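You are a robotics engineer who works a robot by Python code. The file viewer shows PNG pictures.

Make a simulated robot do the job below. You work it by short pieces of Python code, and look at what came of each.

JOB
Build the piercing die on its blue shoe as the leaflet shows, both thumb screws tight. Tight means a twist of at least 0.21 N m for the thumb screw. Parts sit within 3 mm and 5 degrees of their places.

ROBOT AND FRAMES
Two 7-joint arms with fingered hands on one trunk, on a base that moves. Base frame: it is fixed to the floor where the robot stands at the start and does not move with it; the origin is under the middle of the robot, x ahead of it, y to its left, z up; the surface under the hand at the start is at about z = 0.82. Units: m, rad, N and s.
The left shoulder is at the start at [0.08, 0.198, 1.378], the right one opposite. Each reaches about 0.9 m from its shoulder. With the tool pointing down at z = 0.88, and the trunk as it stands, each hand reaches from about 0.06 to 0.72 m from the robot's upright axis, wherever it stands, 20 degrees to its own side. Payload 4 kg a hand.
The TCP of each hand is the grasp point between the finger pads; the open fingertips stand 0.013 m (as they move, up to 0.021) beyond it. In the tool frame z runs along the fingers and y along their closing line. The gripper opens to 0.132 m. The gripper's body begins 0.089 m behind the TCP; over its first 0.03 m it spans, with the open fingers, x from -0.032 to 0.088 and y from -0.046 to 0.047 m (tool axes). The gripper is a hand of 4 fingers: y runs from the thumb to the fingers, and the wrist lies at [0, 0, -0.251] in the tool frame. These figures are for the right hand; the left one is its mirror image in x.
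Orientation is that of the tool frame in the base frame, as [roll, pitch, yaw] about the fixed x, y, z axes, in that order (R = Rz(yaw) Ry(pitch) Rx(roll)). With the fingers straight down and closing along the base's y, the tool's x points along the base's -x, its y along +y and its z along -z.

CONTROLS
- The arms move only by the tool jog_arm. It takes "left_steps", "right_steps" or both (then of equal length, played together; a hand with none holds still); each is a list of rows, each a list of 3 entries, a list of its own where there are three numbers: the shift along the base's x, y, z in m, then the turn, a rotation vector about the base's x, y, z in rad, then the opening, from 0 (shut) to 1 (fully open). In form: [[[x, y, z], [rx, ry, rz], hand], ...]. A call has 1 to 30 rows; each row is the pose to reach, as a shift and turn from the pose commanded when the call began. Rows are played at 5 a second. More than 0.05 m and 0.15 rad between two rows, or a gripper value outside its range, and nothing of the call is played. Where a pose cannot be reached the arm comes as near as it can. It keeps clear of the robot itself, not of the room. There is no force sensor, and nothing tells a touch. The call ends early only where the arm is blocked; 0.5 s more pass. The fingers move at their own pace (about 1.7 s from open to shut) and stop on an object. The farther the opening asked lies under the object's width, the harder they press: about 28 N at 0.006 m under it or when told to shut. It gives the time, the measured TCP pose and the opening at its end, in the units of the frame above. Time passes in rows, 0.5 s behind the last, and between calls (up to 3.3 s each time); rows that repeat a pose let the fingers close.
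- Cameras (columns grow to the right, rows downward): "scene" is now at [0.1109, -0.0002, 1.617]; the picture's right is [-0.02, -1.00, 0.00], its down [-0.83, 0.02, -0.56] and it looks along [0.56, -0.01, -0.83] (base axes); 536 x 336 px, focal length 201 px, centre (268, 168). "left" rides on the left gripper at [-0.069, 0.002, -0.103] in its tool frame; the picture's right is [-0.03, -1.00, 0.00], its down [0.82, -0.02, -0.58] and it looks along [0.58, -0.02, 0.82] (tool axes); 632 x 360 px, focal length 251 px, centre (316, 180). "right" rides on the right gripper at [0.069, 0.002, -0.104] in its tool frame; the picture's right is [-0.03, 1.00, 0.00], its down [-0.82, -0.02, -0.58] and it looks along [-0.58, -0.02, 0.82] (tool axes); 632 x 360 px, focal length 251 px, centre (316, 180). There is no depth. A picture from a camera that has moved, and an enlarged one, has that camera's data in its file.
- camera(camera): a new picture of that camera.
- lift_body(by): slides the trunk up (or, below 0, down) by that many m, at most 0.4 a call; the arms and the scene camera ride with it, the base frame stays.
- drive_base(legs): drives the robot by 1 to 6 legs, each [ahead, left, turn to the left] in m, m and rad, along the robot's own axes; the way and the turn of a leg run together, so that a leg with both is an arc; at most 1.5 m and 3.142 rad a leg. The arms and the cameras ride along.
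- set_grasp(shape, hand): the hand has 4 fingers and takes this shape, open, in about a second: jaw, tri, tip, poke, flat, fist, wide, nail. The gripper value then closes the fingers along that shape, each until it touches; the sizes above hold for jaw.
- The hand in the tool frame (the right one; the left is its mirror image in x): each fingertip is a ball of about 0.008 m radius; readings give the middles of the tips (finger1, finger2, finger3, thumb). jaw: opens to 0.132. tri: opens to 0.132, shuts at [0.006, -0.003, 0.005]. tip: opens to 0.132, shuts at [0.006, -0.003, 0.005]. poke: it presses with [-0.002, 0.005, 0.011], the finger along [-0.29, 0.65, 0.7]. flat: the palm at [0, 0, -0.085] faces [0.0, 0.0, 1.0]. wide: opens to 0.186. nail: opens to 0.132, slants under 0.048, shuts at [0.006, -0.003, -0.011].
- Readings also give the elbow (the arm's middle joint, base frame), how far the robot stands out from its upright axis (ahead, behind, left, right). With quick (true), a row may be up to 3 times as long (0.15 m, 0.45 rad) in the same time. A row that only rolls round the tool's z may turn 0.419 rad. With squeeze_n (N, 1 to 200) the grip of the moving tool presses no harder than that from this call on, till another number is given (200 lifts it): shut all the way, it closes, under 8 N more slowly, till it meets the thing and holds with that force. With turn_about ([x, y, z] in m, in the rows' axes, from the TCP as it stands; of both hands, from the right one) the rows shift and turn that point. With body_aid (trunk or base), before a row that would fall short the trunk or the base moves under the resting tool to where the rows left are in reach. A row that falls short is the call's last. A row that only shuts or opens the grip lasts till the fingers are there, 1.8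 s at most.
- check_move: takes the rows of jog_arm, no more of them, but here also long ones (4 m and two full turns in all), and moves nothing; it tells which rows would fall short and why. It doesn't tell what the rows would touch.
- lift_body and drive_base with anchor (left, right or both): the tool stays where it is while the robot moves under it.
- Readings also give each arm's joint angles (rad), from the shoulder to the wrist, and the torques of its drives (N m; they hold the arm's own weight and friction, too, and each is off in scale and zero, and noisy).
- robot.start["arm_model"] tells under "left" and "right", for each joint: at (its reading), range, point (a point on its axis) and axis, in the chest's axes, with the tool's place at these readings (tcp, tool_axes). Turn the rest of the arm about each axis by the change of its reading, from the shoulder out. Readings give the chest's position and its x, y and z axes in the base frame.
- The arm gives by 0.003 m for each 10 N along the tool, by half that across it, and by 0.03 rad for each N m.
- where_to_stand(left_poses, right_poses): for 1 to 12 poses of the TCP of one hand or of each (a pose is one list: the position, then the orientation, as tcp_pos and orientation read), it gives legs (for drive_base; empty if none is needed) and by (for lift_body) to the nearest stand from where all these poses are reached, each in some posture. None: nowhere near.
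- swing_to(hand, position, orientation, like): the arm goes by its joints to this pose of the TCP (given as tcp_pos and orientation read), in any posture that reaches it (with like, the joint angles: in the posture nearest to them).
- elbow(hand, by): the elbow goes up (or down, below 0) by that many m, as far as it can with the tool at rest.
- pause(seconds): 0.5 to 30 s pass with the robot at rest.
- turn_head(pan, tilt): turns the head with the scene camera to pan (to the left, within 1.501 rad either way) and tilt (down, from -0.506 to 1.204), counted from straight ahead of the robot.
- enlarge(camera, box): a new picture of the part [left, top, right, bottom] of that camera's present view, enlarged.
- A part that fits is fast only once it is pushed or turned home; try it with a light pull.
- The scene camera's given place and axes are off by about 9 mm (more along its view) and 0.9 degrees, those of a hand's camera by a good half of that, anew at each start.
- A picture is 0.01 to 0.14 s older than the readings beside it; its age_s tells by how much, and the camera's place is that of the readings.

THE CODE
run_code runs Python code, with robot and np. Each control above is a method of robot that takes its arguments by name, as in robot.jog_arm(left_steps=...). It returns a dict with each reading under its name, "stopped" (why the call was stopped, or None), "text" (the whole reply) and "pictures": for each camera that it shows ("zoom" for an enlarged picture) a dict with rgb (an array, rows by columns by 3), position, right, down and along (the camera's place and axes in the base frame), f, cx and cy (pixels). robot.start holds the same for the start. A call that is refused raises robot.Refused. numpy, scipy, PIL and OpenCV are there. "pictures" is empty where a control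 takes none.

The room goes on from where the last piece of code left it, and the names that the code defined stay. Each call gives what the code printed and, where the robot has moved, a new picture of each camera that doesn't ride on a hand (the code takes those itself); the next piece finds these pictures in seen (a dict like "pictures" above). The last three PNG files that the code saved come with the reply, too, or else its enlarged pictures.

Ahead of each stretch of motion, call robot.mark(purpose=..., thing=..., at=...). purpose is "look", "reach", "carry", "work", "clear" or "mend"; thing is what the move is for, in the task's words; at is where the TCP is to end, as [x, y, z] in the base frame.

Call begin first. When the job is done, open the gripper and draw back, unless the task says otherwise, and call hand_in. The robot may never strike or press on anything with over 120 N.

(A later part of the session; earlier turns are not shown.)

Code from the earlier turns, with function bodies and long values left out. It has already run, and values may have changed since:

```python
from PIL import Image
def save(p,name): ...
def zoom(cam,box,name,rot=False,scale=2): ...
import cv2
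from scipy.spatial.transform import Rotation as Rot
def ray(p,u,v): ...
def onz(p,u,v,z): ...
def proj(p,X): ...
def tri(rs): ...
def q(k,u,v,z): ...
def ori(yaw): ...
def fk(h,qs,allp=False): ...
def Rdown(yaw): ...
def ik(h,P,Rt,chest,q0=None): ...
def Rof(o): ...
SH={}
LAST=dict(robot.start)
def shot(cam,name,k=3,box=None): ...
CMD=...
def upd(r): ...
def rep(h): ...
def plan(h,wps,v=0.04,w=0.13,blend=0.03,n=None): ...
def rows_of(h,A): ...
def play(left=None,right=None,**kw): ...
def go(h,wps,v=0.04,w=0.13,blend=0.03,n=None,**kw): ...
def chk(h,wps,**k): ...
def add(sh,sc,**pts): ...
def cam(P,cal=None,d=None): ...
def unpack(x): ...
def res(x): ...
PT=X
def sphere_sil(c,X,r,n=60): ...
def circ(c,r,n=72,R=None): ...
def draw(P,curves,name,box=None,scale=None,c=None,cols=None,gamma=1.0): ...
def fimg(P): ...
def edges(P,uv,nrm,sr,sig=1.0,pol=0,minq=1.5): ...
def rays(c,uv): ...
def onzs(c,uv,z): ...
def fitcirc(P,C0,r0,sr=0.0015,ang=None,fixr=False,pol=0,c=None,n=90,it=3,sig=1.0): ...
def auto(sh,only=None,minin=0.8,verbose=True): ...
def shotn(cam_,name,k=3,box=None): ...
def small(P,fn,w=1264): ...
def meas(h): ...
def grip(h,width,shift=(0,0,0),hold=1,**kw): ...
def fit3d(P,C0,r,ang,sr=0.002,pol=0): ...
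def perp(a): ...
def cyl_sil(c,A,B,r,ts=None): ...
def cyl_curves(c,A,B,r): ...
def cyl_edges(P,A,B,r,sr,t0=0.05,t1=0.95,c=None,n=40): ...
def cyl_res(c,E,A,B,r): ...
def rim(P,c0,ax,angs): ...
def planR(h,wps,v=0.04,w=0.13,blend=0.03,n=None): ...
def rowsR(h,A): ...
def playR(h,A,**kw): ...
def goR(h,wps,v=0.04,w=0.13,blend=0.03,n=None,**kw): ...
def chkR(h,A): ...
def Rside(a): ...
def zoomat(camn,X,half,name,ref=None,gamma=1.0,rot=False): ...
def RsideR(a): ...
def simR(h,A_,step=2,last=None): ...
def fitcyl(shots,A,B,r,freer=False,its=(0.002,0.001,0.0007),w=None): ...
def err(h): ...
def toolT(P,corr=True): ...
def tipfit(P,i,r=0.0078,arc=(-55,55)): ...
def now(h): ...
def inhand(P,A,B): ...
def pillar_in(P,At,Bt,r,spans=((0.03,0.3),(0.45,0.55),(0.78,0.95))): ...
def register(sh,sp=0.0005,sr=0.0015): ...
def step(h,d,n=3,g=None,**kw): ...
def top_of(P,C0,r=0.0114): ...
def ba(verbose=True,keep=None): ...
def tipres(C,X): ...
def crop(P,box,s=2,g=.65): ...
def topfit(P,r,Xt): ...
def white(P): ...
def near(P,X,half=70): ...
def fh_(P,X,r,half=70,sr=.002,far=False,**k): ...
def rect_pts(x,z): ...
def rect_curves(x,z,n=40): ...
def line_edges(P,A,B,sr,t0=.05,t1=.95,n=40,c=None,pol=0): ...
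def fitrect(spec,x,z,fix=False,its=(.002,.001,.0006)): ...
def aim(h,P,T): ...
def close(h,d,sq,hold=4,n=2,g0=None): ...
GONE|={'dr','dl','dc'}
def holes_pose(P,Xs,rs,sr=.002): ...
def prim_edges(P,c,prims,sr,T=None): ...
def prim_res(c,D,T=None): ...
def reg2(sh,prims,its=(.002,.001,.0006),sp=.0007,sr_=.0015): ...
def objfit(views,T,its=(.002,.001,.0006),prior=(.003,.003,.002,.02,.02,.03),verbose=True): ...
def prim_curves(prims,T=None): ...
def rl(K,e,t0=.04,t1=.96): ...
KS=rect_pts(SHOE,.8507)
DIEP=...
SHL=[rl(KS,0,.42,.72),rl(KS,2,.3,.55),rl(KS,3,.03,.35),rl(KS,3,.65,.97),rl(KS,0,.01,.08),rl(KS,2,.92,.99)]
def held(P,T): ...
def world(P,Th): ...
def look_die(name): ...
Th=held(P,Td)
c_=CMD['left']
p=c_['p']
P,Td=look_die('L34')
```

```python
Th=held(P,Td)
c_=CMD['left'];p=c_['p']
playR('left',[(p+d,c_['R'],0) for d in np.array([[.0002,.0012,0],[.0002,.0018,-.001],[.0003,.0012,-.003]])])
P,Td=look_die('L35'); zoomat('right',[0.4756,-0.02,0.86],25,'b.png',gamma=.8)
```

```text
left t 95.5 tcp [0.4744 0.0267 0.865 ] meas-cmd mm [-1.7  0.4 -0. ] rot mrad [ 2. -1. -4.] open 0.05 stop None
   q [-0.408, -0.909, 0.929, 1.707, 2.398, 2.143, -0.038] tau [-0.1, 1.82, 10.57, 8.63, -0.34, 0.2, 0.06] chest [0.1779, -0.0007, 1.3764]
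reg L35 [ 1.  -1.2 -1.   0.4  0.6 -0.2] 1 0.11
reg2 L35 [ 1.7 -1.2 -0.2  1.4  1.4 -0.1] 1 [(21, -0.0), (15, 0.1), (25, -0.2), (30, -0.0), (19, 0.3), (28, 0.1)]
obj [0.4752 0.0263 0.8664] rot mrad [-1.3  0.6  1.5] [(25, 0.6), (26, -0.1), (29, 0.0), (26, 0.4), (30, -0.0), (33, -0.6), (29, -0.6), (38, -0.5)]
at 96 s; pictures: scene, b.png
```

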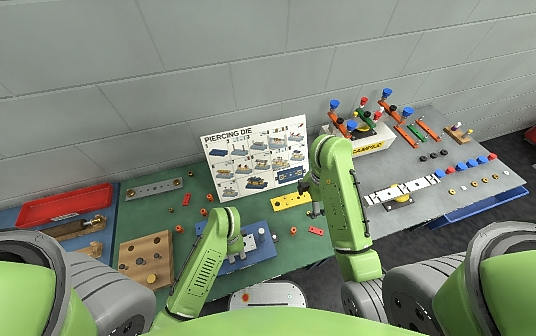

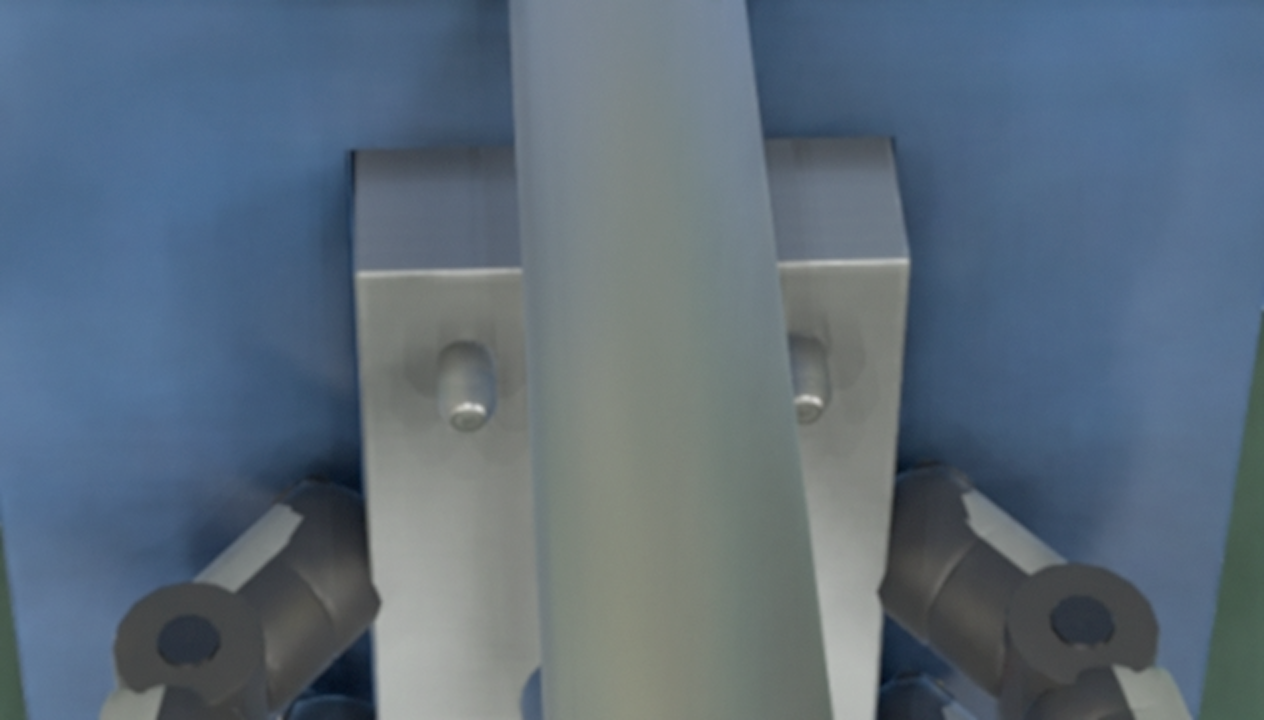

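```python
robot.mark(purpose='clear',thing='die plate',at=[0.52,0.035,0.945])
c_=CMD['left'];p=c_['p'].copy()
playR('left',[(p+[0,0,-.002],c_['R'],0),(p+[0,0,-.002],c_['R'],0.56)])
go('left',[(p+[0,0,0.065],None,None),([0.52,0.035,0.945],None,0.5)],v=0.03,blend=0.02)
P=shotn('left','L36',3); auto('L36'); register('L36',.001); reg2('L36',[rl(KS,0,.02,.7),rl(KS,3,.03,.35)])
Td=objfit([(P,DIEP)],Td); draw(P,prim_curves(DIEP,Td),'a.png',gamma=.8)
P=shotn('scene','S4',2); save(P,'b.png'); save(dict(rgb=cv2.resize(robot.start['pictures']['scene']['rgb'],None,fx=2,fy=2,interpolation=cv2.INTER_CUBIC)),'c.png')
```

```text
left t 97.2 tcp [0.4752 0.0275 0.8645] meas-cmd mm [-0.9  1.2  1.5] rot mrad [ 2. -2. -2.] open 0.0736 stop None
   q [-0.405, -0.908, 0.923, 1.709, 2.402, 2.135, -0.037] tau [0.04, 0.02, 7.13, 5.75, -0.02, -0.09, 0.04] chest [0.1779, -0.0016, 1.3754]
left t 98.8 tcp [0.5191 0.0351 0.9447] meas-cmd mm [-0.9  0.1 -0.3] rot mrad [ 0.  2. -2.] open 0.0655 stop None
   q [-0.265, -0.962, 1.257, 1.613, 2.189, 2.459, -0.391] tau [-0.39, 1.2, 8.51, 5.97, -0.07, -0.14, 0.06] chest [0.1783, -0.0018, 1.3754]
L36 tr(0.6 0.7) yb(0.4 -0.1) yc(0.4 -0.3) ys1(0.4 -0.3) ys2(0.3 -0.3) s1(1.5 1.1) s4(-0.3 -0.5)
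reg L36 [-0.1  0.   1.7 -1.2  0.  -0.3] 7 0.2
reg2 L36 [-0.2 -0.   1.8 -1.3  0.4 -0.2] 7 [(21, 0.1), (20, 0.0)]
obj [0.475  0.0262 0.8659] rot mrad [-0.3 -9.2  1.8] [(29, 0.1), (30, 0.1), (30, 0.1), (20, 0.1), (21, 0.2), (36, -0.3), (34, -0.3), (34, -0.3)]
at 99 s; pictures: scene, a.png, b.png, c.png
```

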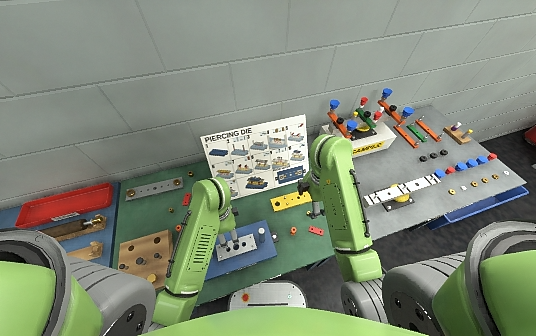

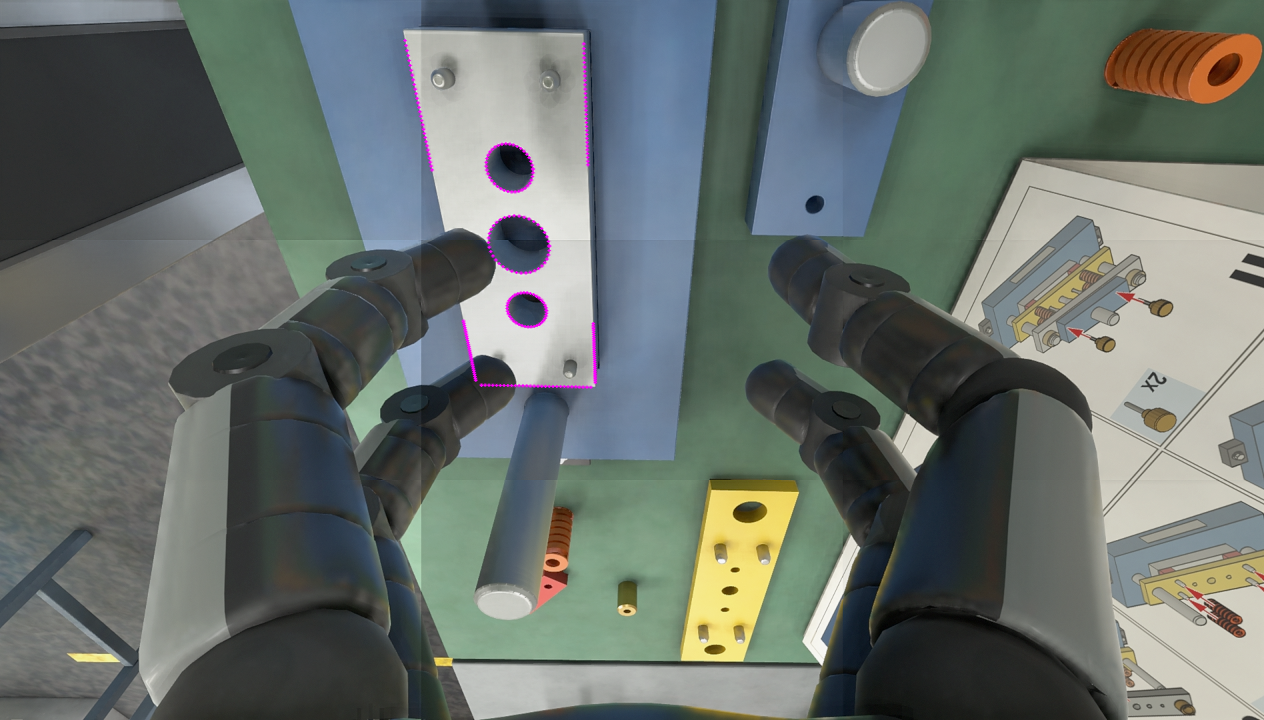

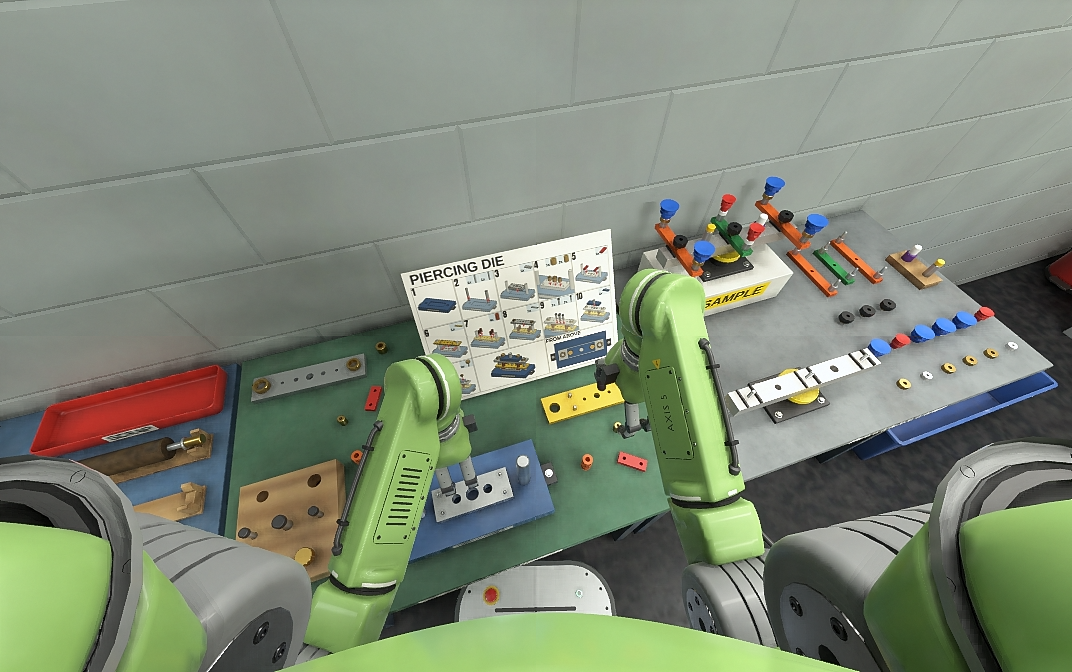

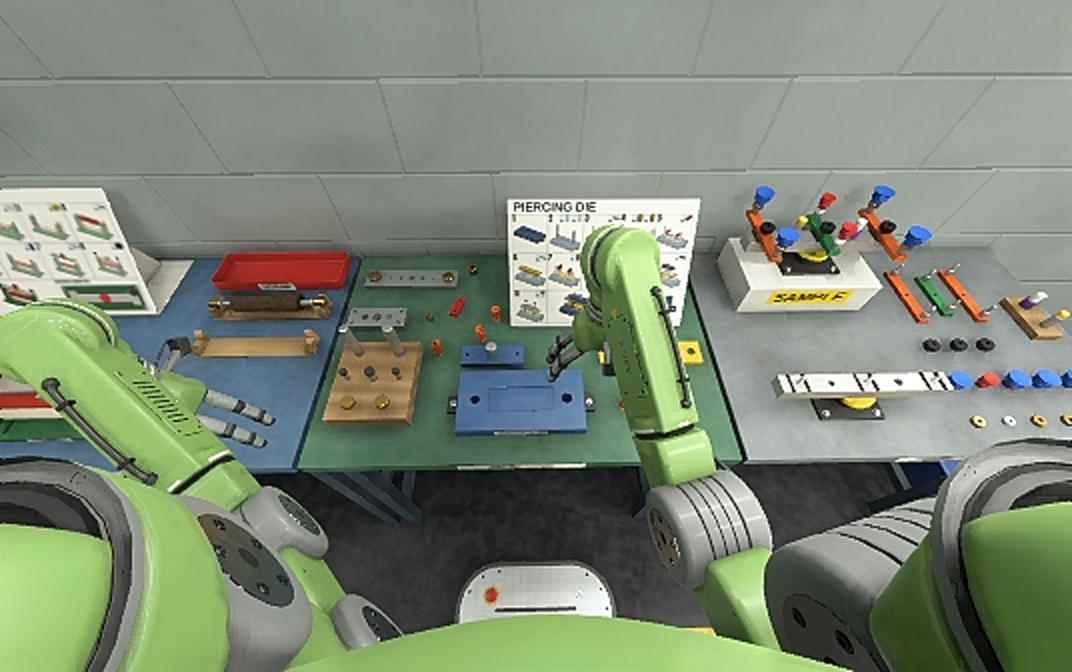

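```python
c0=cam(dict(robot.start['pictures']['scene'],cam='scene')); c1=cam(SH['S4'])
for a,b in [((402,172),(262,263)),((380,78),(193,170)),((317,174),(147,290)),((496,173),(374,243))]:
    print(tri([ray(c0,a[0]/2,a[1]/2),ray(c1,*b)]))
print(onz(c0,200,128,.8207),onz(c0,508/2,199/2,1.07))
Td=(np.array([0.4751,0.0262,0.8663]),Rot.from_rotvec([0,0,.0017]).as_matrix())
for n,dy in(('Dl',.029),('Dc',0),('Dr',-.029)): PT[n]=Td[0]+Td[1]@[0,dy,0]
for sh,n in [('L11','bb'),('L11','bl'),('L27','bl'),('L28','bl'),('R18','br'),('R1','br')]:
    Pq=SH[sh]; X=PT[n]; A_,B_,r_,e=fitcyl([(Pq,(0.1,0.9))],X-[0,0,.002],X-[0,0,.02],.0114 if n=='bb' else .0079,True)
    f=fh_(Pq,X-[0,0,.001],.0114 if n=='bb' else .0079,80,far=True); f2=fitcirc(Pq,X-[0,0,.001],.0114 if n=='bb' else .0079,.001,ang=np.array(near(Pq,X,100))+180)
    print(sh,n,X,round(r_*2e3,2),round(f2['r']*2e3,2),f2['C'])
ims=[]
for sh,n in [('L11','bb'),('L28','bl'),('L36','br')]:
    Pq=SH[sh]; uv=proj(cam(Pq),PT[n]-[0,0,.01]); w=Pq['f']/np.linalg.norm(PT[n]-Pq['position'])*0.03
    ims.append(cv2.resize(draw(Pq,[],None,[uv[0]-w,uv[1]-w,uv[0]+w,uv[1]+w],gamma=.6)[0],(420,420)))
Image.fromarray(np.hstack(ims)).save('a.png')
```

```text
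(array([0.9642, 0.3038, 1.07  ]), [np.float64(4.392083559520497e-05), np.float64(4.392083559550874e-05)])
(array([0.9064, 0.2729, 1.2969]), [np.float64(0.00022157864077452879), np.float64(0.0002215786407742632)])
(array([0.9497, 0.4965, 1.0751]), [np.float64(0.0009119706710748165), np.float64(0.0009119706710751562)])
(array([0.91  , 0.0809, 1.1038]), [np.float64(0.004931950471826318), np.float64(0.004931950471826494)])
[0.9423 0.3728 0.8207] [0.8588 0.0505 1.07  ]
L11 bb [0.873  0.1587 0.8429] 21.84 22.77 [0.873  0.1588 0.8419]
L11 bl [0.7128 0.2552 0.8429] 15.08 15.9 [0.7122 0.2554 0.8419]
L27 bl [0.7128 0.2552 0.8429] 15.13 13.89 [0.7127 0.2546 0.8419]
L28 bl [0.7128 0.2552 0.8429] 15.7 13.79 [0.7129 0.2534 0.8419]
R18 br [ 0.5206 -0.2882  0.8429] 8.36 13.82 [ 0.5206 -0.2881  0.8419]
code29:7: RuntimeWarning: invalid value encountered in sqrt
  return [A+np.outer(ts,B-A)+r*(w*r/L+sg*s*np.sqrt(1-(r/L)**2)) for sg in(1,-1)]
R1 br [ 0.5206 -0.2882  0.8429] 1.28 13.75 [ 0.5206 -0.288   0.8419]
at 99 s; pictures: a.png
```

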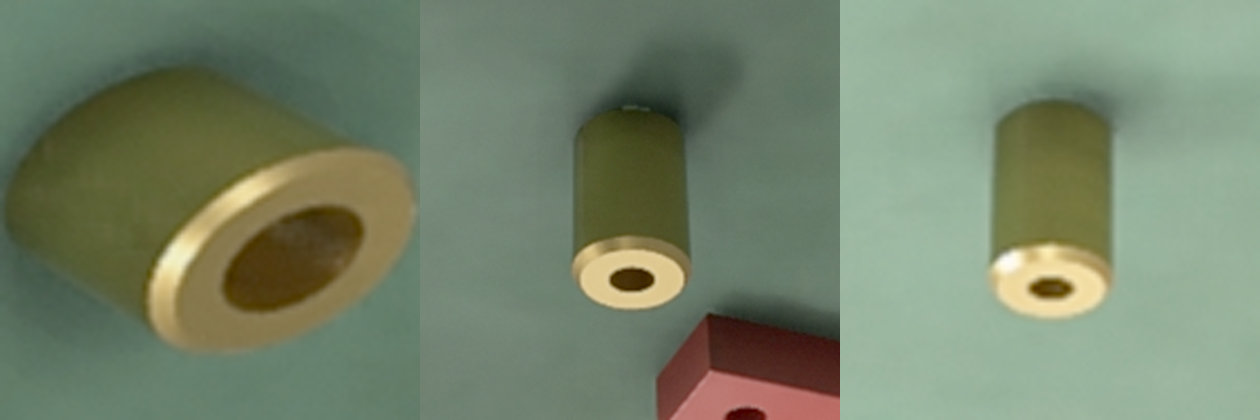

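```python
print(tri([ray(cam(SH['L2']),627*1.5,585*1.5),ray(cam(SH['S2']),316,147)]))
print(tri([ray(cam(SH['L27']),1058*1.5,285*1.5),ray(cam(SH['S2']),316,147)]))
print(onz(cam(SH['L2']),627*1.5,535*1.5,.8207))
cS=cam(SH['S2']); 
for u,v in[(479,65),(864,65),(486,318),(824,317)]:
    for k in(): pass
print(tri([ray(cS,479,65),ray(cam(SH['S4']),401,273)]),onz(cS,486,318,.8207))
c27=cam(SH['L27']); print(onz(c27,580*1.5,509*1.5,.8207),onz(c27,798*1.5,511*1.5,.8207))
draw(SH['S2'],[],'a.png',[200,100,500,240])
```

```text
(array([0.9605, 0.2934, 0.8623]), [np.float64(0.0018935152149617217), np.float64(0.0018935152149615042)])
(array([0.9582, 0.2919, 0.8615]), [np.float64(0.0006926608859133032), np.float64(0.0006926608859134602)])
[0.9449 0.2937 0.8207]
(array([0.8459, 0.0502, 1.0787]), [np.float64(0.00020133874645806513), np.float64(0.00020133874645810398)]) [0.6899 0.0521 0.8207]
[0.6848 0.0459 0.8207] [0.8785 0.0469 0.8207]
at 99 s; pictures: a.png
```

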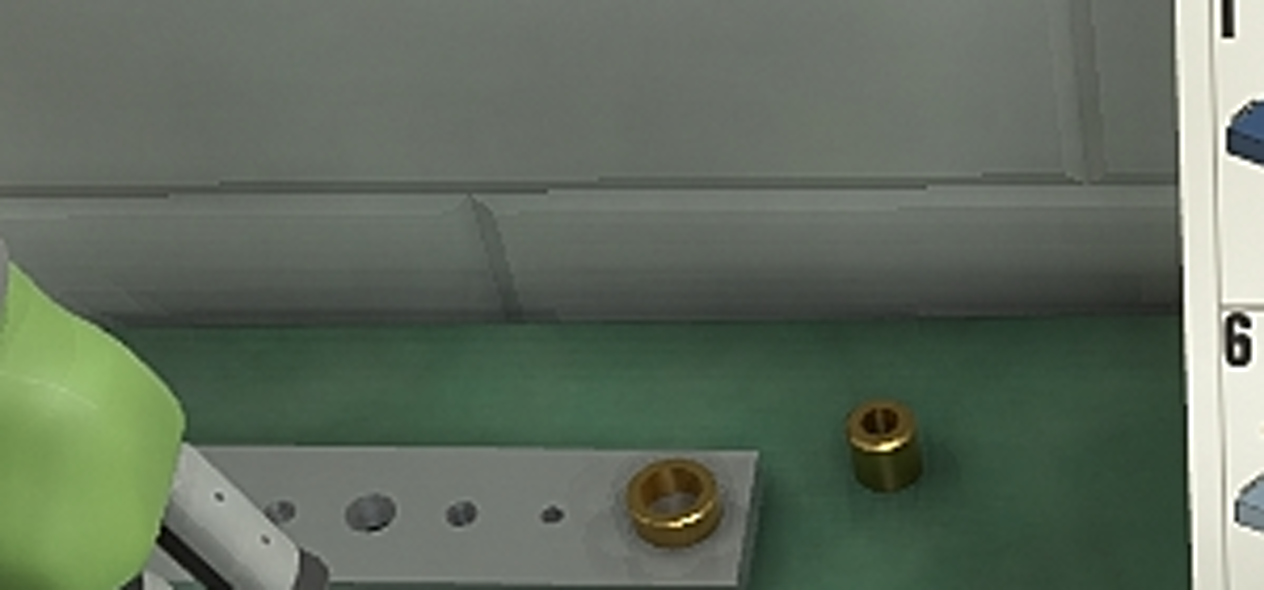

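```python
def intool(P,u,v,x):
    t,R=toolT(P); o,d=ray(cam(P),u,v); o=R.T@(o-t); d=R.T@d; return o+d*(x-o[0])/d[0]
# hub half-width from near and far finger hubs (same y,z)
for sh,nr,fr in [('L2',(435,259),(460,398)),('L1',(346,265),(393,407)),('L27',(344,264),(388,409))]:
    Pq=SH[sh]
    for w in(.008,.010,.012):
        print(sh,w,intool(Pq,nr[0]*1.5,nr[1]*1.5,-.018-w),intool(Pq,fr[0]*1.5,fr[1]*1.5,.018-w))
for sh,uv in [('L2',(301,346)),('L1',(225,363)),('L10',(402,335))]:
    print('PIP',sh,[intool(SH[sh],uv[0]*1.5,uv[1]*1.5,-.018-w) for w in(.010,.012)])
print('DIP shut',intool(SH['L10'],528*1.5,258*1.5,-.028))
print('DIP rim',intool(SH['L2'],394*1.5,263*1.5,-.028),intool(SH['L2'],474*1.5,258*1.5,-.028),'PIP rim',intool(SH['L2'],237*1.5,362*1.5,-.03),intool(SH['L2'],366*1.5,335*1.5,-.03))
tx=chk('left',[([0.62,0.09,0.95],None,0.4),([0.80,0.145,0.93],None,0.3),([0.873,0.141,0.90],None,0.27),([0.873,0.141,0.84],None,None)])
```

```text
L2 0.008 [-0.026   0.0415 -0.0094] [ 0.01    0.0424 -0.0113]
L2 0.01 [-0.028   0.0397 -0.0138] [ 0.008   0.0413 -0.0137]
L2 0.012 [-0.03    0.0379 -0.0182] [ 0.006   0.0403 -0.0161]
L1 0.008 [-0.026   0.0584 -0.013 ] [ 0.01    0.0574 -0.015 ]
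L1 0.01 [-0.028   0.0558 -0.0172] [ 0.008   0.056  -0.0173]
L1 0.012 [-0.03    0.0532 -0.0215] [ 0.006   0.0546 -0.0196]
L27 0.008 [-0.026   0.059  -0.0125] [ 0.01    0.0583 -0.0158]
L27 0.01 [-0.028   0.0563 -0.0168] [ 0.008   0.0569 -0.018 ]
L27 0.012 [-0.03    0.0537 -0.0211] [ 0.006   0.0554 -0.0203]
PIP L2 [array([-0.028 ,  0.0494, -0.0451]), array([-0.03  ,  0.0472, -0.048 ])]
PIP L1 [array([-0.028 ,  0.0577, -0.0496]), array([-0.03  ,  0.055 , -0.0523])]
PIP L10 [array([-0.028 ,  0.0358, -0.0417]), array([-0.03  ,  0.0342, -0.0448])]
DIP shut [-0.028   0.0215 -0.0126]
DIP rim [-0.028  0.047 -0.016] [-0.028   0.0322 -0.013 ] PIP rim [-0.03    0.0536 -0.0521] [-0.03    0.0394 -0.045 ]
13 every row is in reach
at 99 s; pictures: scene
```

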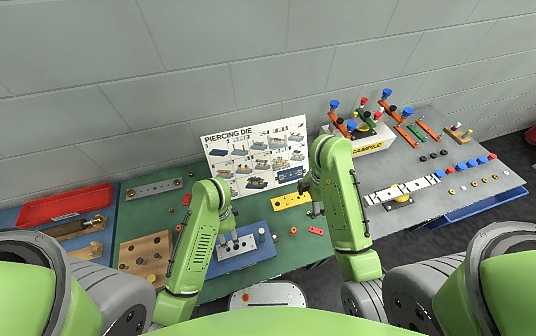

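```python
def both(wl,wr,v=0.04,w=0.13,blend=0.03,**kw):
    n=max(len(plan('left',wl,v,w,blend)),len(plan('right',wr,v,w,blend)))
    return play(left=plan('left',wl,v,w,blend,n),right=plan('right',wr,v,w,blend,n),**kw)
robot.mark(purpose='reach',thing='big and small die buttons',at=[0.873,0.1407,0.8425])
both([([0.62,0.10,0.95],None,0.4),([0.80,0.145,0.93],None,0.3),([0.873,0.141,0.905],-np.pi/2,0.26),([0.873,0.141,0.865],None,None)],[([0.5206,-0.270,0.92],None,0.22),([0.5206,-0.270,0.865],None,None)])
def pinch_err(h,name,key,r0,box=[211,0,421,240],k=3):
    """where the part's top centre is, relative to the near pinch, from the hand camera"""
    P=shotn(h,name,k,box); f=fitcirc(P,PT[key],r0,.002); t,R=toolT(P); sx=-1 if h=='left' else 1
    pin=t+R@[sx*0.0182,0,0.005]; d=f['C']-pin; print(h,'part',f['C'],'d',round(f['r']*2e3,1),round(f['inl'],2),'part-pinch mm',np.round(d*1e3,1)); return P,d,f
P,dl,f=pinch_err('left','L37','bb',.0059); draw(P,[f['E']],'a.png',gamma=.7)
P2,dr_,f=pinch_err('right','R20','br',.003); draw(P2,[f['E']],'b.png',gamma=.7)
```

```text
left t 102.1 tcp [0.8733 0.1406 0.8639] meas-cmd mm [ 0.3 -0.4 -1.1] rot mrad [ 2. -2. -1.] open 0.0337 stop None
   q [0.251, 0.62, 0.382, 0.482, 2.585, 1.785, -0.511] tau [0.12, 17.28, 11.78, 5.94, 0.01, -0.03, 0.02] chest [0.1805, 0.0003, 1.3763]
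right t 102.1 tcp [ 0.5193 -0.2694  0.8667] meas-cmd mm [-1.3  0.6  1.7] rot mrad [-2.  2. -2.] open 0.0288 stop None
   q [-0.12, -0.56, 1.037, 1.269, 2.386, 2.164, -0.93] tau [-0.52, 5.99, 11.43, 7.89, -0.04, 0.11, -0.3] chest [0.1805, 0.0003, 1.3763]
left part [0.8733 0.1582 0.8429] d 12.3 1.0 part-pinch mm [  0.9  -0.3 -16.1]
right part [ 0.5205 -0.2883  0.8429] d 6.2 1.0 part-pinch mm [  0.9  -0.2 -17.6]
at 102 s; pictures: scene, a.png, b.png
```

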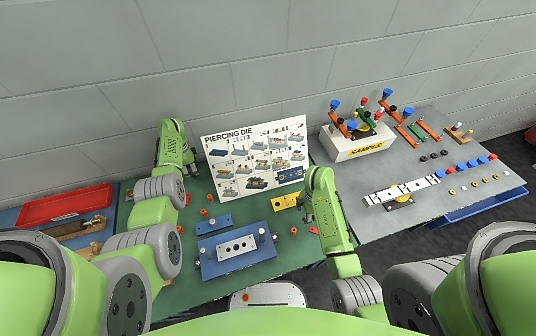

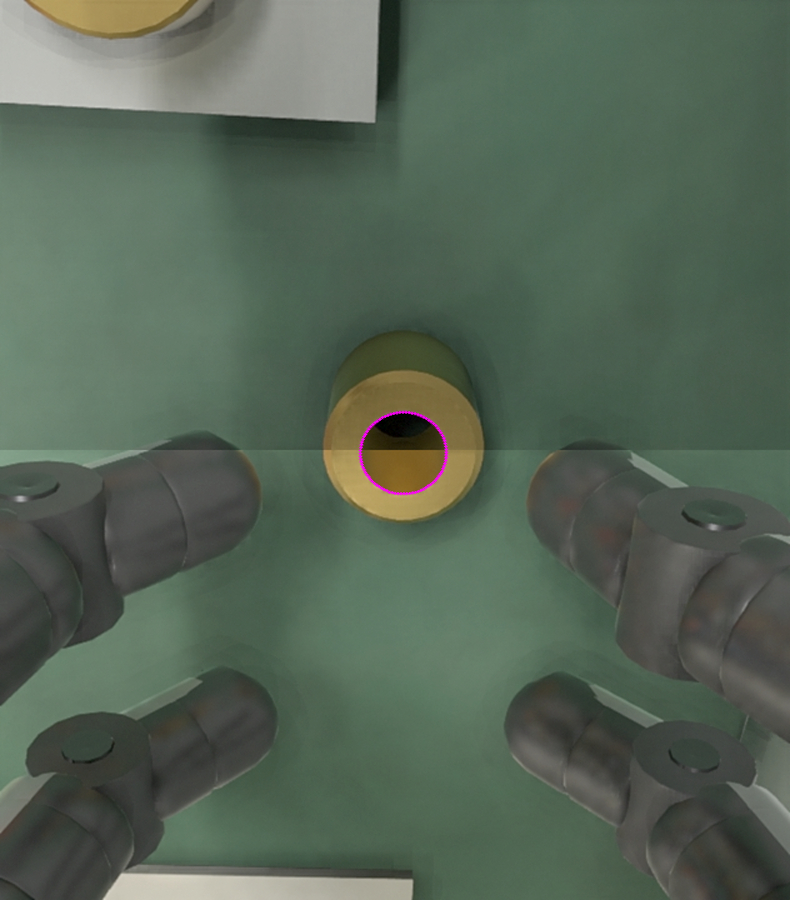

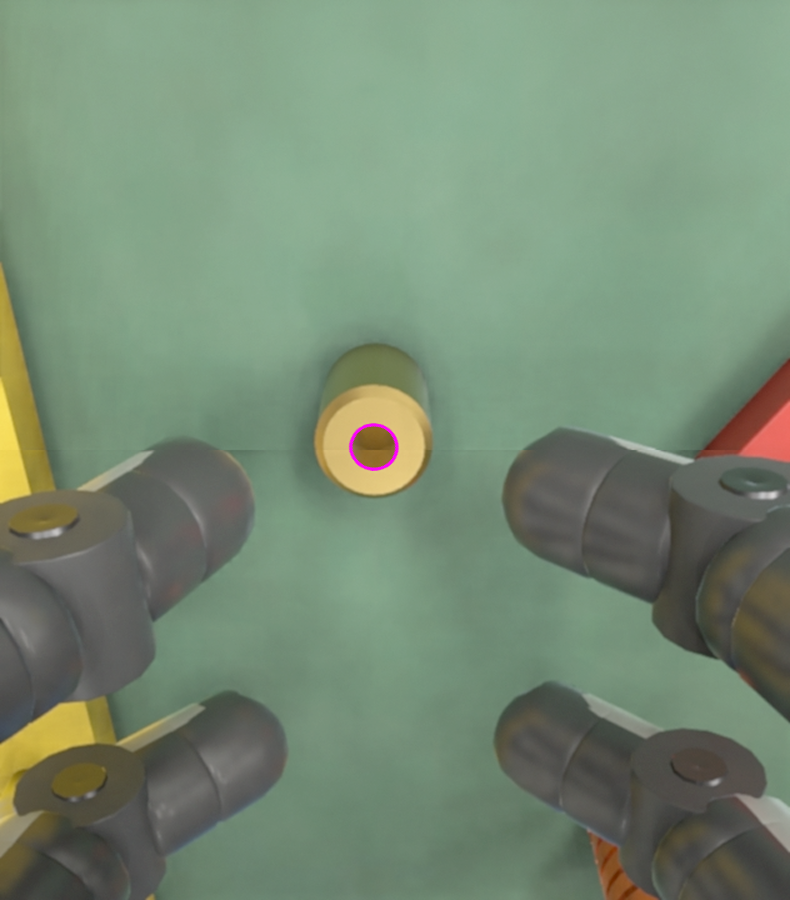

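```python
both([(CMD['left']['p']+[.0007,-.0003,-.0203],None,0.235)],[(CMD['right']['p']+[.0007,-.0002,-.0216],None,0.19)],v=0.012)
P,dl,f=pinch_err('left','L38','bb',.0061,[264,100,368,160],6)
P2,dr_,f=pinch_err('right','R21','br',.0031,[264,100,368,160],6)
Image.fromarray(np.vstack([P['rgb'],P2['rgb']])).save('a.png')
```

```text
left t 103.4 tcp [0.8762 0.142  0.8445] meas-cmd mm [ 2.5  1.3 -0.2] rot mrad [-0. -2. -1.] open 0.0314 stop None
   q [0.253, 0.695, 0.276, 0.442, 2.627, 1.689, -0.471] tau [0.13, 17.79, 11.49, 5.91, -0.06, 0.03, 0.0] chest [0.1806, 0.0003, 1.3763]
right t 103.4 tcp [ 0.5207 -0.2709  0.8442] meas-cmd mm [-0.6 -0.7  0.8] rot mrad [ 0.  2. -2.] open 0.0249 stop None
   q [-0.119, -0.529, 0.972, 1.251, 2.429, 2.089, -0.888] tau [-0.53, 5.43, 10.98, 7.97, -0.06, 0.09, -0.36] chest [0.1806, 0.0003, 1.3763]
left part [0.8726 0.1577 0.8429] d 12.3 1.0 part-pinch mm [-2.1 -1.   2.4]
right part [ 0.5206 -0.2881  0.8429] d 6.3 1.0 part-pinch mm [0.3 0.6 3.4]
at 103 s; pictures: scene, a.png
```

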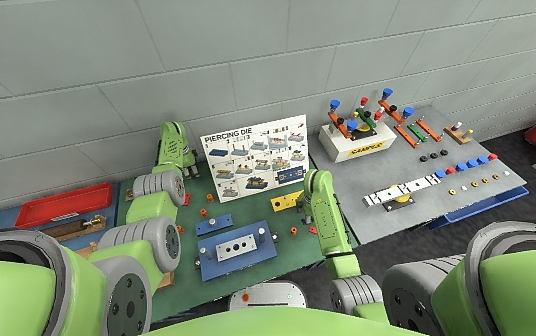

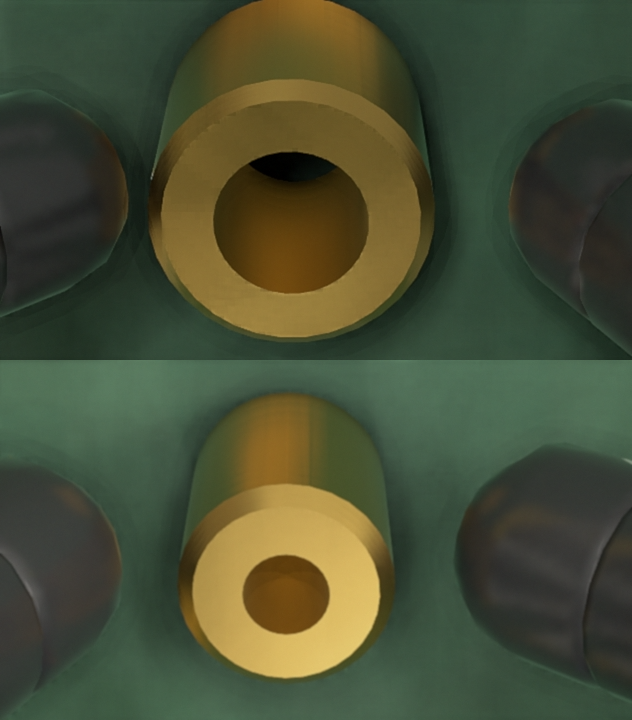

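```python
def arr(h,rows):
    c=CMD[h]; return np.array([np.r_[c['p']+np.array(d),c['yaw'],c['g'] if g is None else g] for d,g in rows])
dL=[-.0015,-.0007,-.002]; dR=[.0002,.0004,-.0013]
play(left=arr('left',[(dL,None)]+[(dL,0)]*4),right=arr('right',[(dR,None)]+[(dR,0)]*4),squeeze_n=8)
print(LAST['left_fingertips'],LAST['right_fingertips'])
P,dl,f=pinch_err('left','L39','bb',.0061,[264,100,368,160],6); BBt=inhand(P,f['C'],f['C'])[0]
P2,dr_,f=pinch_err('right','R22','br',.0031,[264,100,368,160],6); BRt=inhand(P2,f['C'],f['C'])[0]; print(BBt,BRt)
Image.fromarray(np.vstack([P['rgb'],P2['rgb']])).save('a.png')
```

```text
left t 105.7 tcp [0.8737 0.1413 0.8437] meas-cmd mm [1.5 1.3 1. ] rot mrad [ 2. -2. -1.] open 0.0121 stop None
   q [0.251, 0.674, 0.312, 0.422, 2.63, 1.686, -0.466] tau [0.19, 18.29, 11.26, 5.6, 0.0, -0.07, 0.04] chest [0.1787, -0.0008, 1.3753]
right t 105.7 tcp [ 0.5193 -0.2695  0.8446] meas-cmd mm [-2.2  0.3  2.5] rot mrad [-2.  2. -2.] open 0.0071 stop None
   q [-0.12, -0.504, 0.925, 1.286, 2.417, 2.11, -0.899] tau [-1.01, 6.04, 10.48, 7.53, -0.08, 0.08, -0.27] chest [0.1787, -0.0008, 1.3753]
[[-0.0183, 0.0194, 0.0047], [0.0178, 0.0062, 0.0062], [0.0182, -0.0086, 0.0057], [-0.0176, -0.0194, 0.0051]] [[0.0178, 0.0129, 0.0044], [-0.0176, 0.0047, 0.0056], [-0.0175, -0.0071, 0.005], [0.0194, -0.0138, 0.0054]]
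left part [0.8731 0.1587 0.8429] d 12.3 1.0 part-pinch mm [-0.4 -0.3  4.4]
right part [ 0.5206 -0.2882  0.8429] d 6.3 1.0 part-pinch mm [0.9 0.4 4. ]
[-0.0179  0.0004  0.0006] [ 0.0178 -0.0009  0.001 ]
at 106 s; pictures: scene, a.png
```

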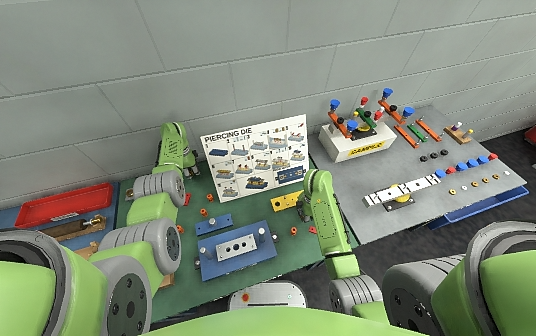

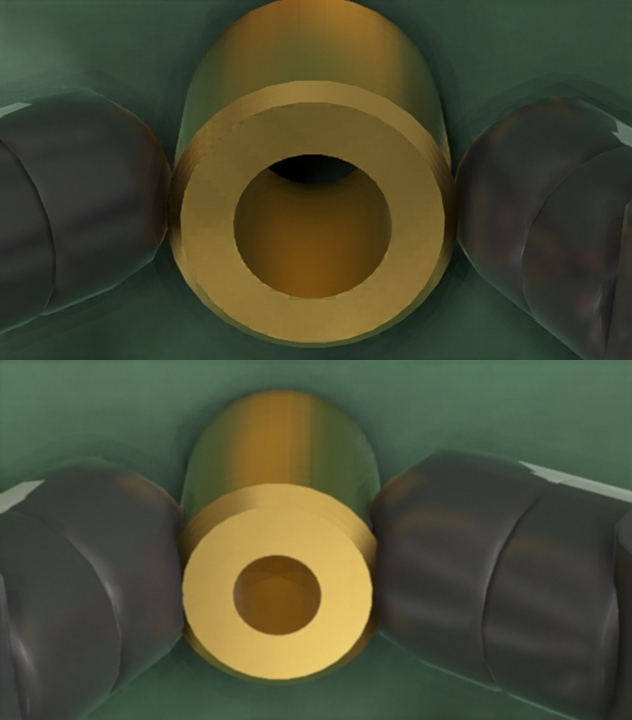

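```python
robot.mark(purpose='carry',thing='big and small die buttons',at=[0.4751,0.008,0.885])
play(left=arr('left',[([0,0,0],0)]*3),right=arr('right',[([0,0,.003],0),([0,0,.009],0),([0,0,.014],0)]))
print(LAST['left_fingertips'],LAST['right_fingertips'])
P=shotn('left','L40',6,[264,100,368,160]); P2=shotn('right','R23',6,[264,100,368,160])
Image.fromarray(np.vstack([P['rgb'],P2['rgb']])).save('a.png')
```

```text
left t 106.7 tcp [0.8737 0.1413 0.8435] meas-cmd mm [1.5 1.3 0.8] rot mrad [-0. -2. -1.] open 0.0103 stop None
   q [0.253, 0.674, 0.312, 0.422, 2.63, 1.684, -0.466] tau [0.19, 18.36, 11.55, 5.66, -0.03, -0.03, 0.05] chest [0.1788, -0.0007, 1.3753]
right t 106.7 tcp [ 0.5206 -0.2702  0.8572] meas-cmd mm [-0.9 -0.4  1.1] rot mrad [-2.  2. -0.] open 0.0076 stop None
   q [-0.12, -0.522, 0.965, 1.299, 2.386, 2.162, -0.929] tau [-0.68, 6.48, 11.43, 7.32, -0.06, 0.18, -0.34] chest [0.1788, -0.0007, 1.3753]
[[-0.0178, 0.0171, 0.0054], [0.0183, 0.0044, 0.0054], [0.0178, -0.0077, 0.0062], [-0.0181, -0.0161, 0.0046]] [[0.0184, 0.0117, 0.0053], [-0.0179, 0.0042, 0.0052], [-0.018, -0.0072, 0.0045], [0.0194, -0.0138, 0.0054]]
at 107 s; pictures: scene, a.png
```

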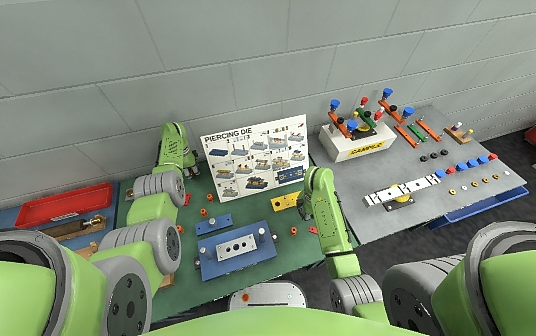

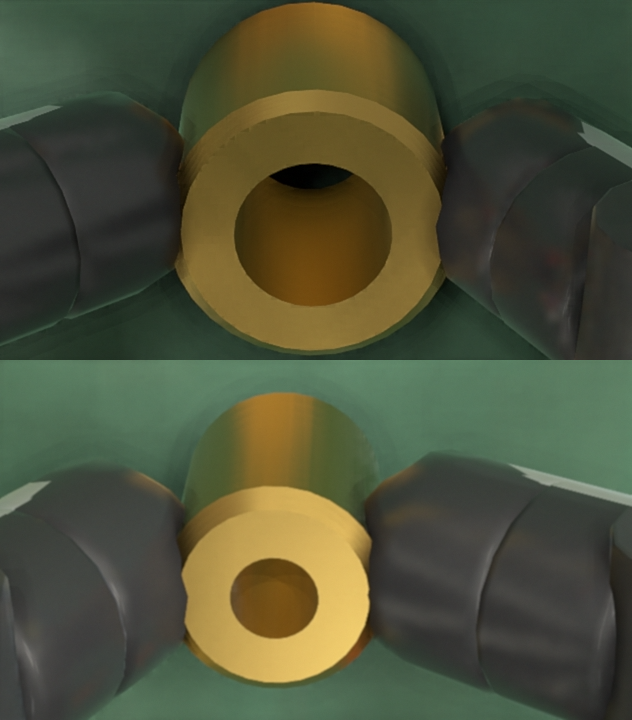

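```python
p=CMD['left']['p']; GONE|={'bb','br'}
WL=[([p[0]-.003,p[1],0.90],None,None),([0.80,0.145,0.92],None,None),([0.66,0.125,0.925],None,None),([0.57,0.015,0.925],None,None),([0.476,0.0082,0.92],None,None),([0.476,0.0082,0.897],None,None)]
both(WL,[([0.5206,-0.27,0.93],None,None),([0.53,-0.225,0.96],None,None)],v=0.035)
print(LAST['left_fingertips'],LAST['right_fingertips'])
P=shotn('left','L41',3,[211,0,421,360]); small(P,'a.png',500)
P2=shotn('right','R24',3,[211,0,421,360]); small(P2,'b.png',500)
```

```text
left t 111.2 tcp [0.4769 0.0082 0.8971] meas-cmd mm [0.9 0.  0.1] rot mrad [ 2. -2. -1.] open 0.0101 stop None
   q [-0.466, -0.911, 1.033, 1.698, 2.304, 2.293, -0.073] tau [0.52, 0.51, 7.94, 6.13, 0.06, -0.09, 0.01] chest [0.1779, 0.0003, 1.3745]
right t 111.2 tcp [ 0.5276 -0.2246  0.9607] meas-cmd mm [-2.4  0.4  0.7] rot mrad [ 0.  2. -2.] open 0.0075 stop None
   q [-0.258, -0.621, 1.304, 1.274, 2.108, 2.56, -1.07] tau [-1.33, 7.08, 12.24, 7.17, -0.04, 0.07, -0.27] chest [0.1779, 0.0003, 1.3745]
[[-0.0178, 0.0171, 0.0054], [0.0183, 0.0044, 0.0054], [0.0178, -0.0077, 0.0062], [-0.0181, -0.0161, 0.0046]] [[0.0183, 0.0131, 0.0052], [-0.0179, 0.0042, 0.0052], [-0.018, -0.0072, 0.0045], [0.0185, -0.0134, 0.0047]]
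at 111 s; pictures: scene, a.png, b.png
```

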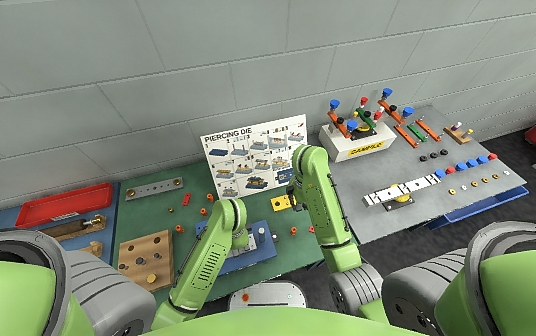

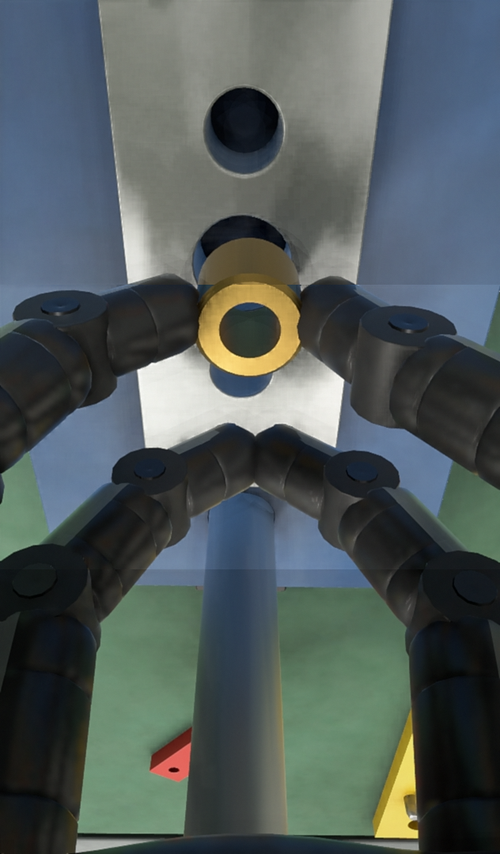

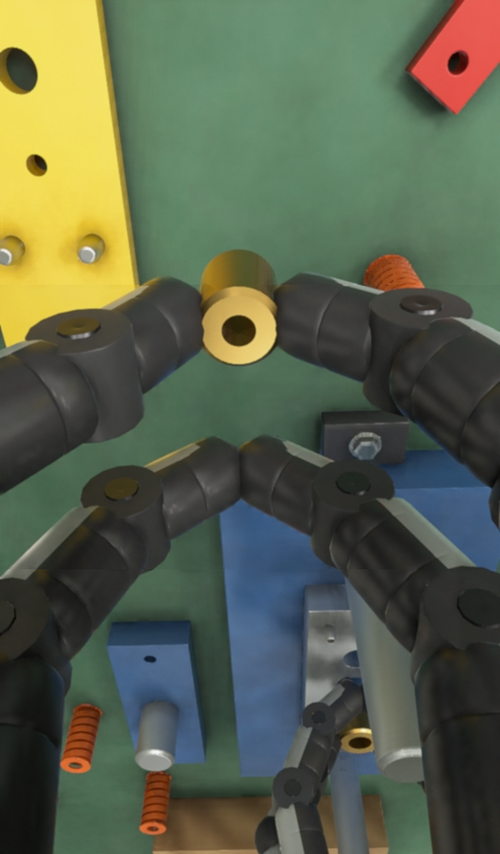

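```python
def wp(P,x): t,R=toolT(P); return t+R@x
def peg(P,Xt,rb,ro,hgt,hole,rh,ref=None,hh=60,sr=.002,show='a.png'):
    """offset from a held upright part's foot to the target circle; Xt = top centre in the tool frame"""
    X=wp(P,Xt); ft=fitcirc(P,X,rb,sr) if rb else None
    C=ft['C'] if ft else X
    ff=fh_(P,C-[0,0,hgt],ro,65,sr=.0012); fh=fh_(P,hole,rh,hh,sr=sr) if hh else None; E=[ff['E']]+([ft['E']] if ft else [])
    s='top %s d%.2f foot %s (%.2f)'%(C,ft['r']*2e3 if ft else 0,ff['C'],ff['inl']); d=None
    if fh: d=fh['C']-ff['C']; s+=' | hole %s (%.2f) -> %s'%(fh['C'],fh['inl'],np.round(d*1e3,2)); E.append(fh['E'])
    if ref is not None:
        fr=fitcirc(P,ref[0],ref[1],sr); d2=hole+(fr['C']-ref[0])-ff['C']; s+=' | ref d%.1f (%.2f) -> %s'%(fr['r']*2e3,fr['inl'],np.round(d2*1e3,2)); E.append(fr['E']); d=d2 if d is None else (d+d2)/2
    print(s)
    if show:
        uv=np.vstack(E); draw(P,E,show,[*(uv.min(0)-40),*(uv.max(0)+40)],gamma=.7,scale=None)
    return d
d=peg(P,BBt,.00615,.0114,.021,PT['Dc'],.0118,(PT['Dl'],.0083))
```

```text
top [0.4767 0.0238 0.8976] d12.17 foot [0.4764 0.0242 0.8766] (0.88) | hole [0.4749 0.0254 0.8663] (0.95) -> [ -1.54   1.21 -10.34] | ref d16.7 (0.77) -> [ -1.48   1.17 -10.34]
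at 111 s; pictures: a.png
```

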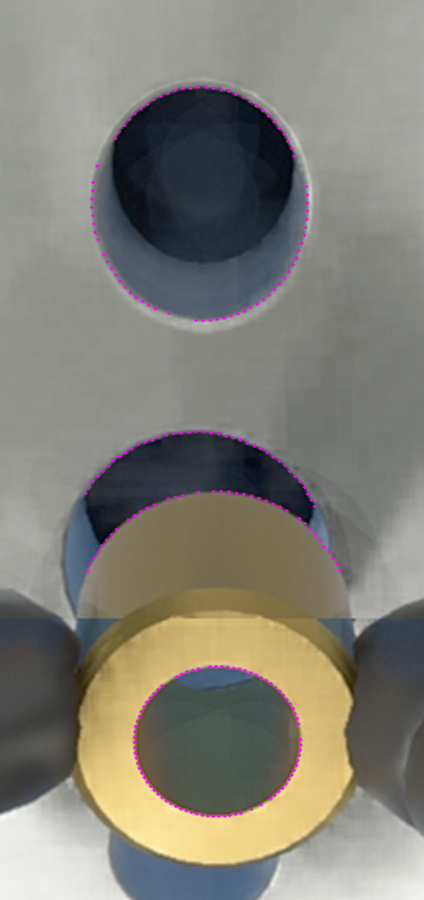

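```python
step('left',[-.0012,.001,-.0072],2)
P=shotn('left','L42',3,[211,0,421,240]); d=peg(P,BBt,.00615,.0114,.021,PT['Dc'],.0118,(PT['Dl'],.0083),hh=0)
```

```text
left t 112.1 tcp [0.4746 0.0089 0.891 ] meas-cmd mm [-0.2 -0.3  1.2] rot mrad [ 2. -2. -1.] open 0.0101 stop None
   q [-0.469, -0.902, 1.004, 1.7, 2.323, 2.262, -0.051] tau [0.57, 0.68, 7.57, 6.14, 0.07, -0.1, 0.08] chest [0.1778, 0.0005, 1.3745]
top [0.475  0.0263 0.8901] d12.17 foot [0.4747 0.0267 0.8691] (0.95) | ref d16.6 (0.71) -> [ 0.13  0.46 -2.76]
at 112 s; pictures: scene, a.png
```

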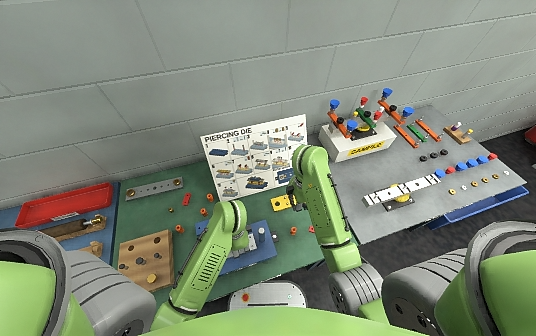

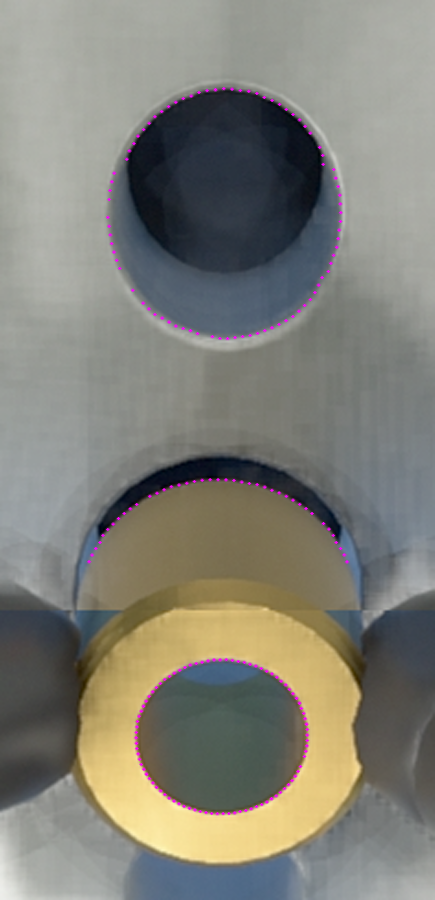

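```python
play(left=arr('left',[([0,.0003,-.003],0),([0,.0003,-.007],0),([0,.0003,-.0102],0)]))
P=shotn('left','L43',3,[211,0,421,240]); t0_=toolT(P)[0]; print(t0_); small(P,'a.png',500)
```

```text
left t 113.0 tcp [0.4767 0.0082 0.8808] meas-cmd mm [ 1.9 -1.3  1.2] rot mrad [ 2. -2. -1.] open 0.0101 stop None
   q [-0.466, -0.883, 0.97, 1.691, 2.347, 2.225, -0.03] tau [0.42, 0.33, 8.11, 6.19, -0.05, -0.13, 0.04] chest [0.1777, 0.0005, 1.3745]
[0.4767 0.0087 0.8807]
at 113 s; pictures: scene, a.png
```

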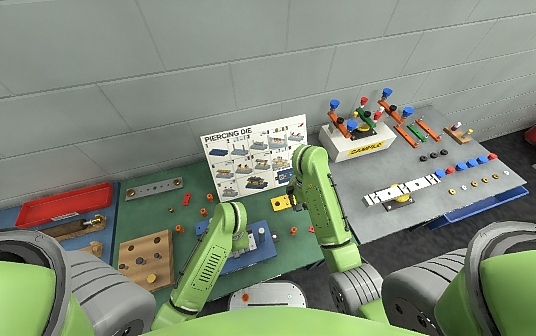

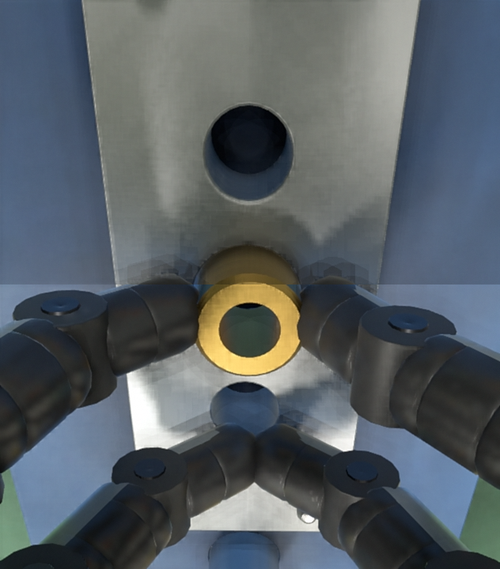

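```python
robot.mark(purpose='clear',thing='big die button',at=[0.476,0.009,0.905])
play(left=arr('left',[([0,0,0],0.24),([0,0,.004],0.24),([0,0,.014],0.24),([0,0,.024],0.24)]))
P=shotn('left','L44',3,[211,0,421,240]); small(P,'a.png',700)
f=fitcirc(P,PT['Dc'],.00615,.003); fr=fitcirc(P,PT['Dl'],.0083); print(f['C']-PT['Dc'],f['r']*2,fr['C']-PT['Dl'],fr['r']*2)
```

```text
left t 115.1 tcp [0.4751 0.0105 0.9042] meas-cmd mm [0.3 1.  0.6] rot mrad [-0. -2. -1.] open 0.0318 stop None
   q [-0.466, -0.93, 1.044, 1.717, 2.29, 2.314, -0.089] tau [0.34, -0.14, 8.06, 6.03, -0.1, 0.04, -0.01] chest [0.1777, 0.0004, 1.3745]
[-0.0011 -0.0018  0.    ] 0.01220540931774003 [-0.0006 -0.0007  0.    ] 0.0166598559565055
at 115 s; pictures: scene, a.png
```

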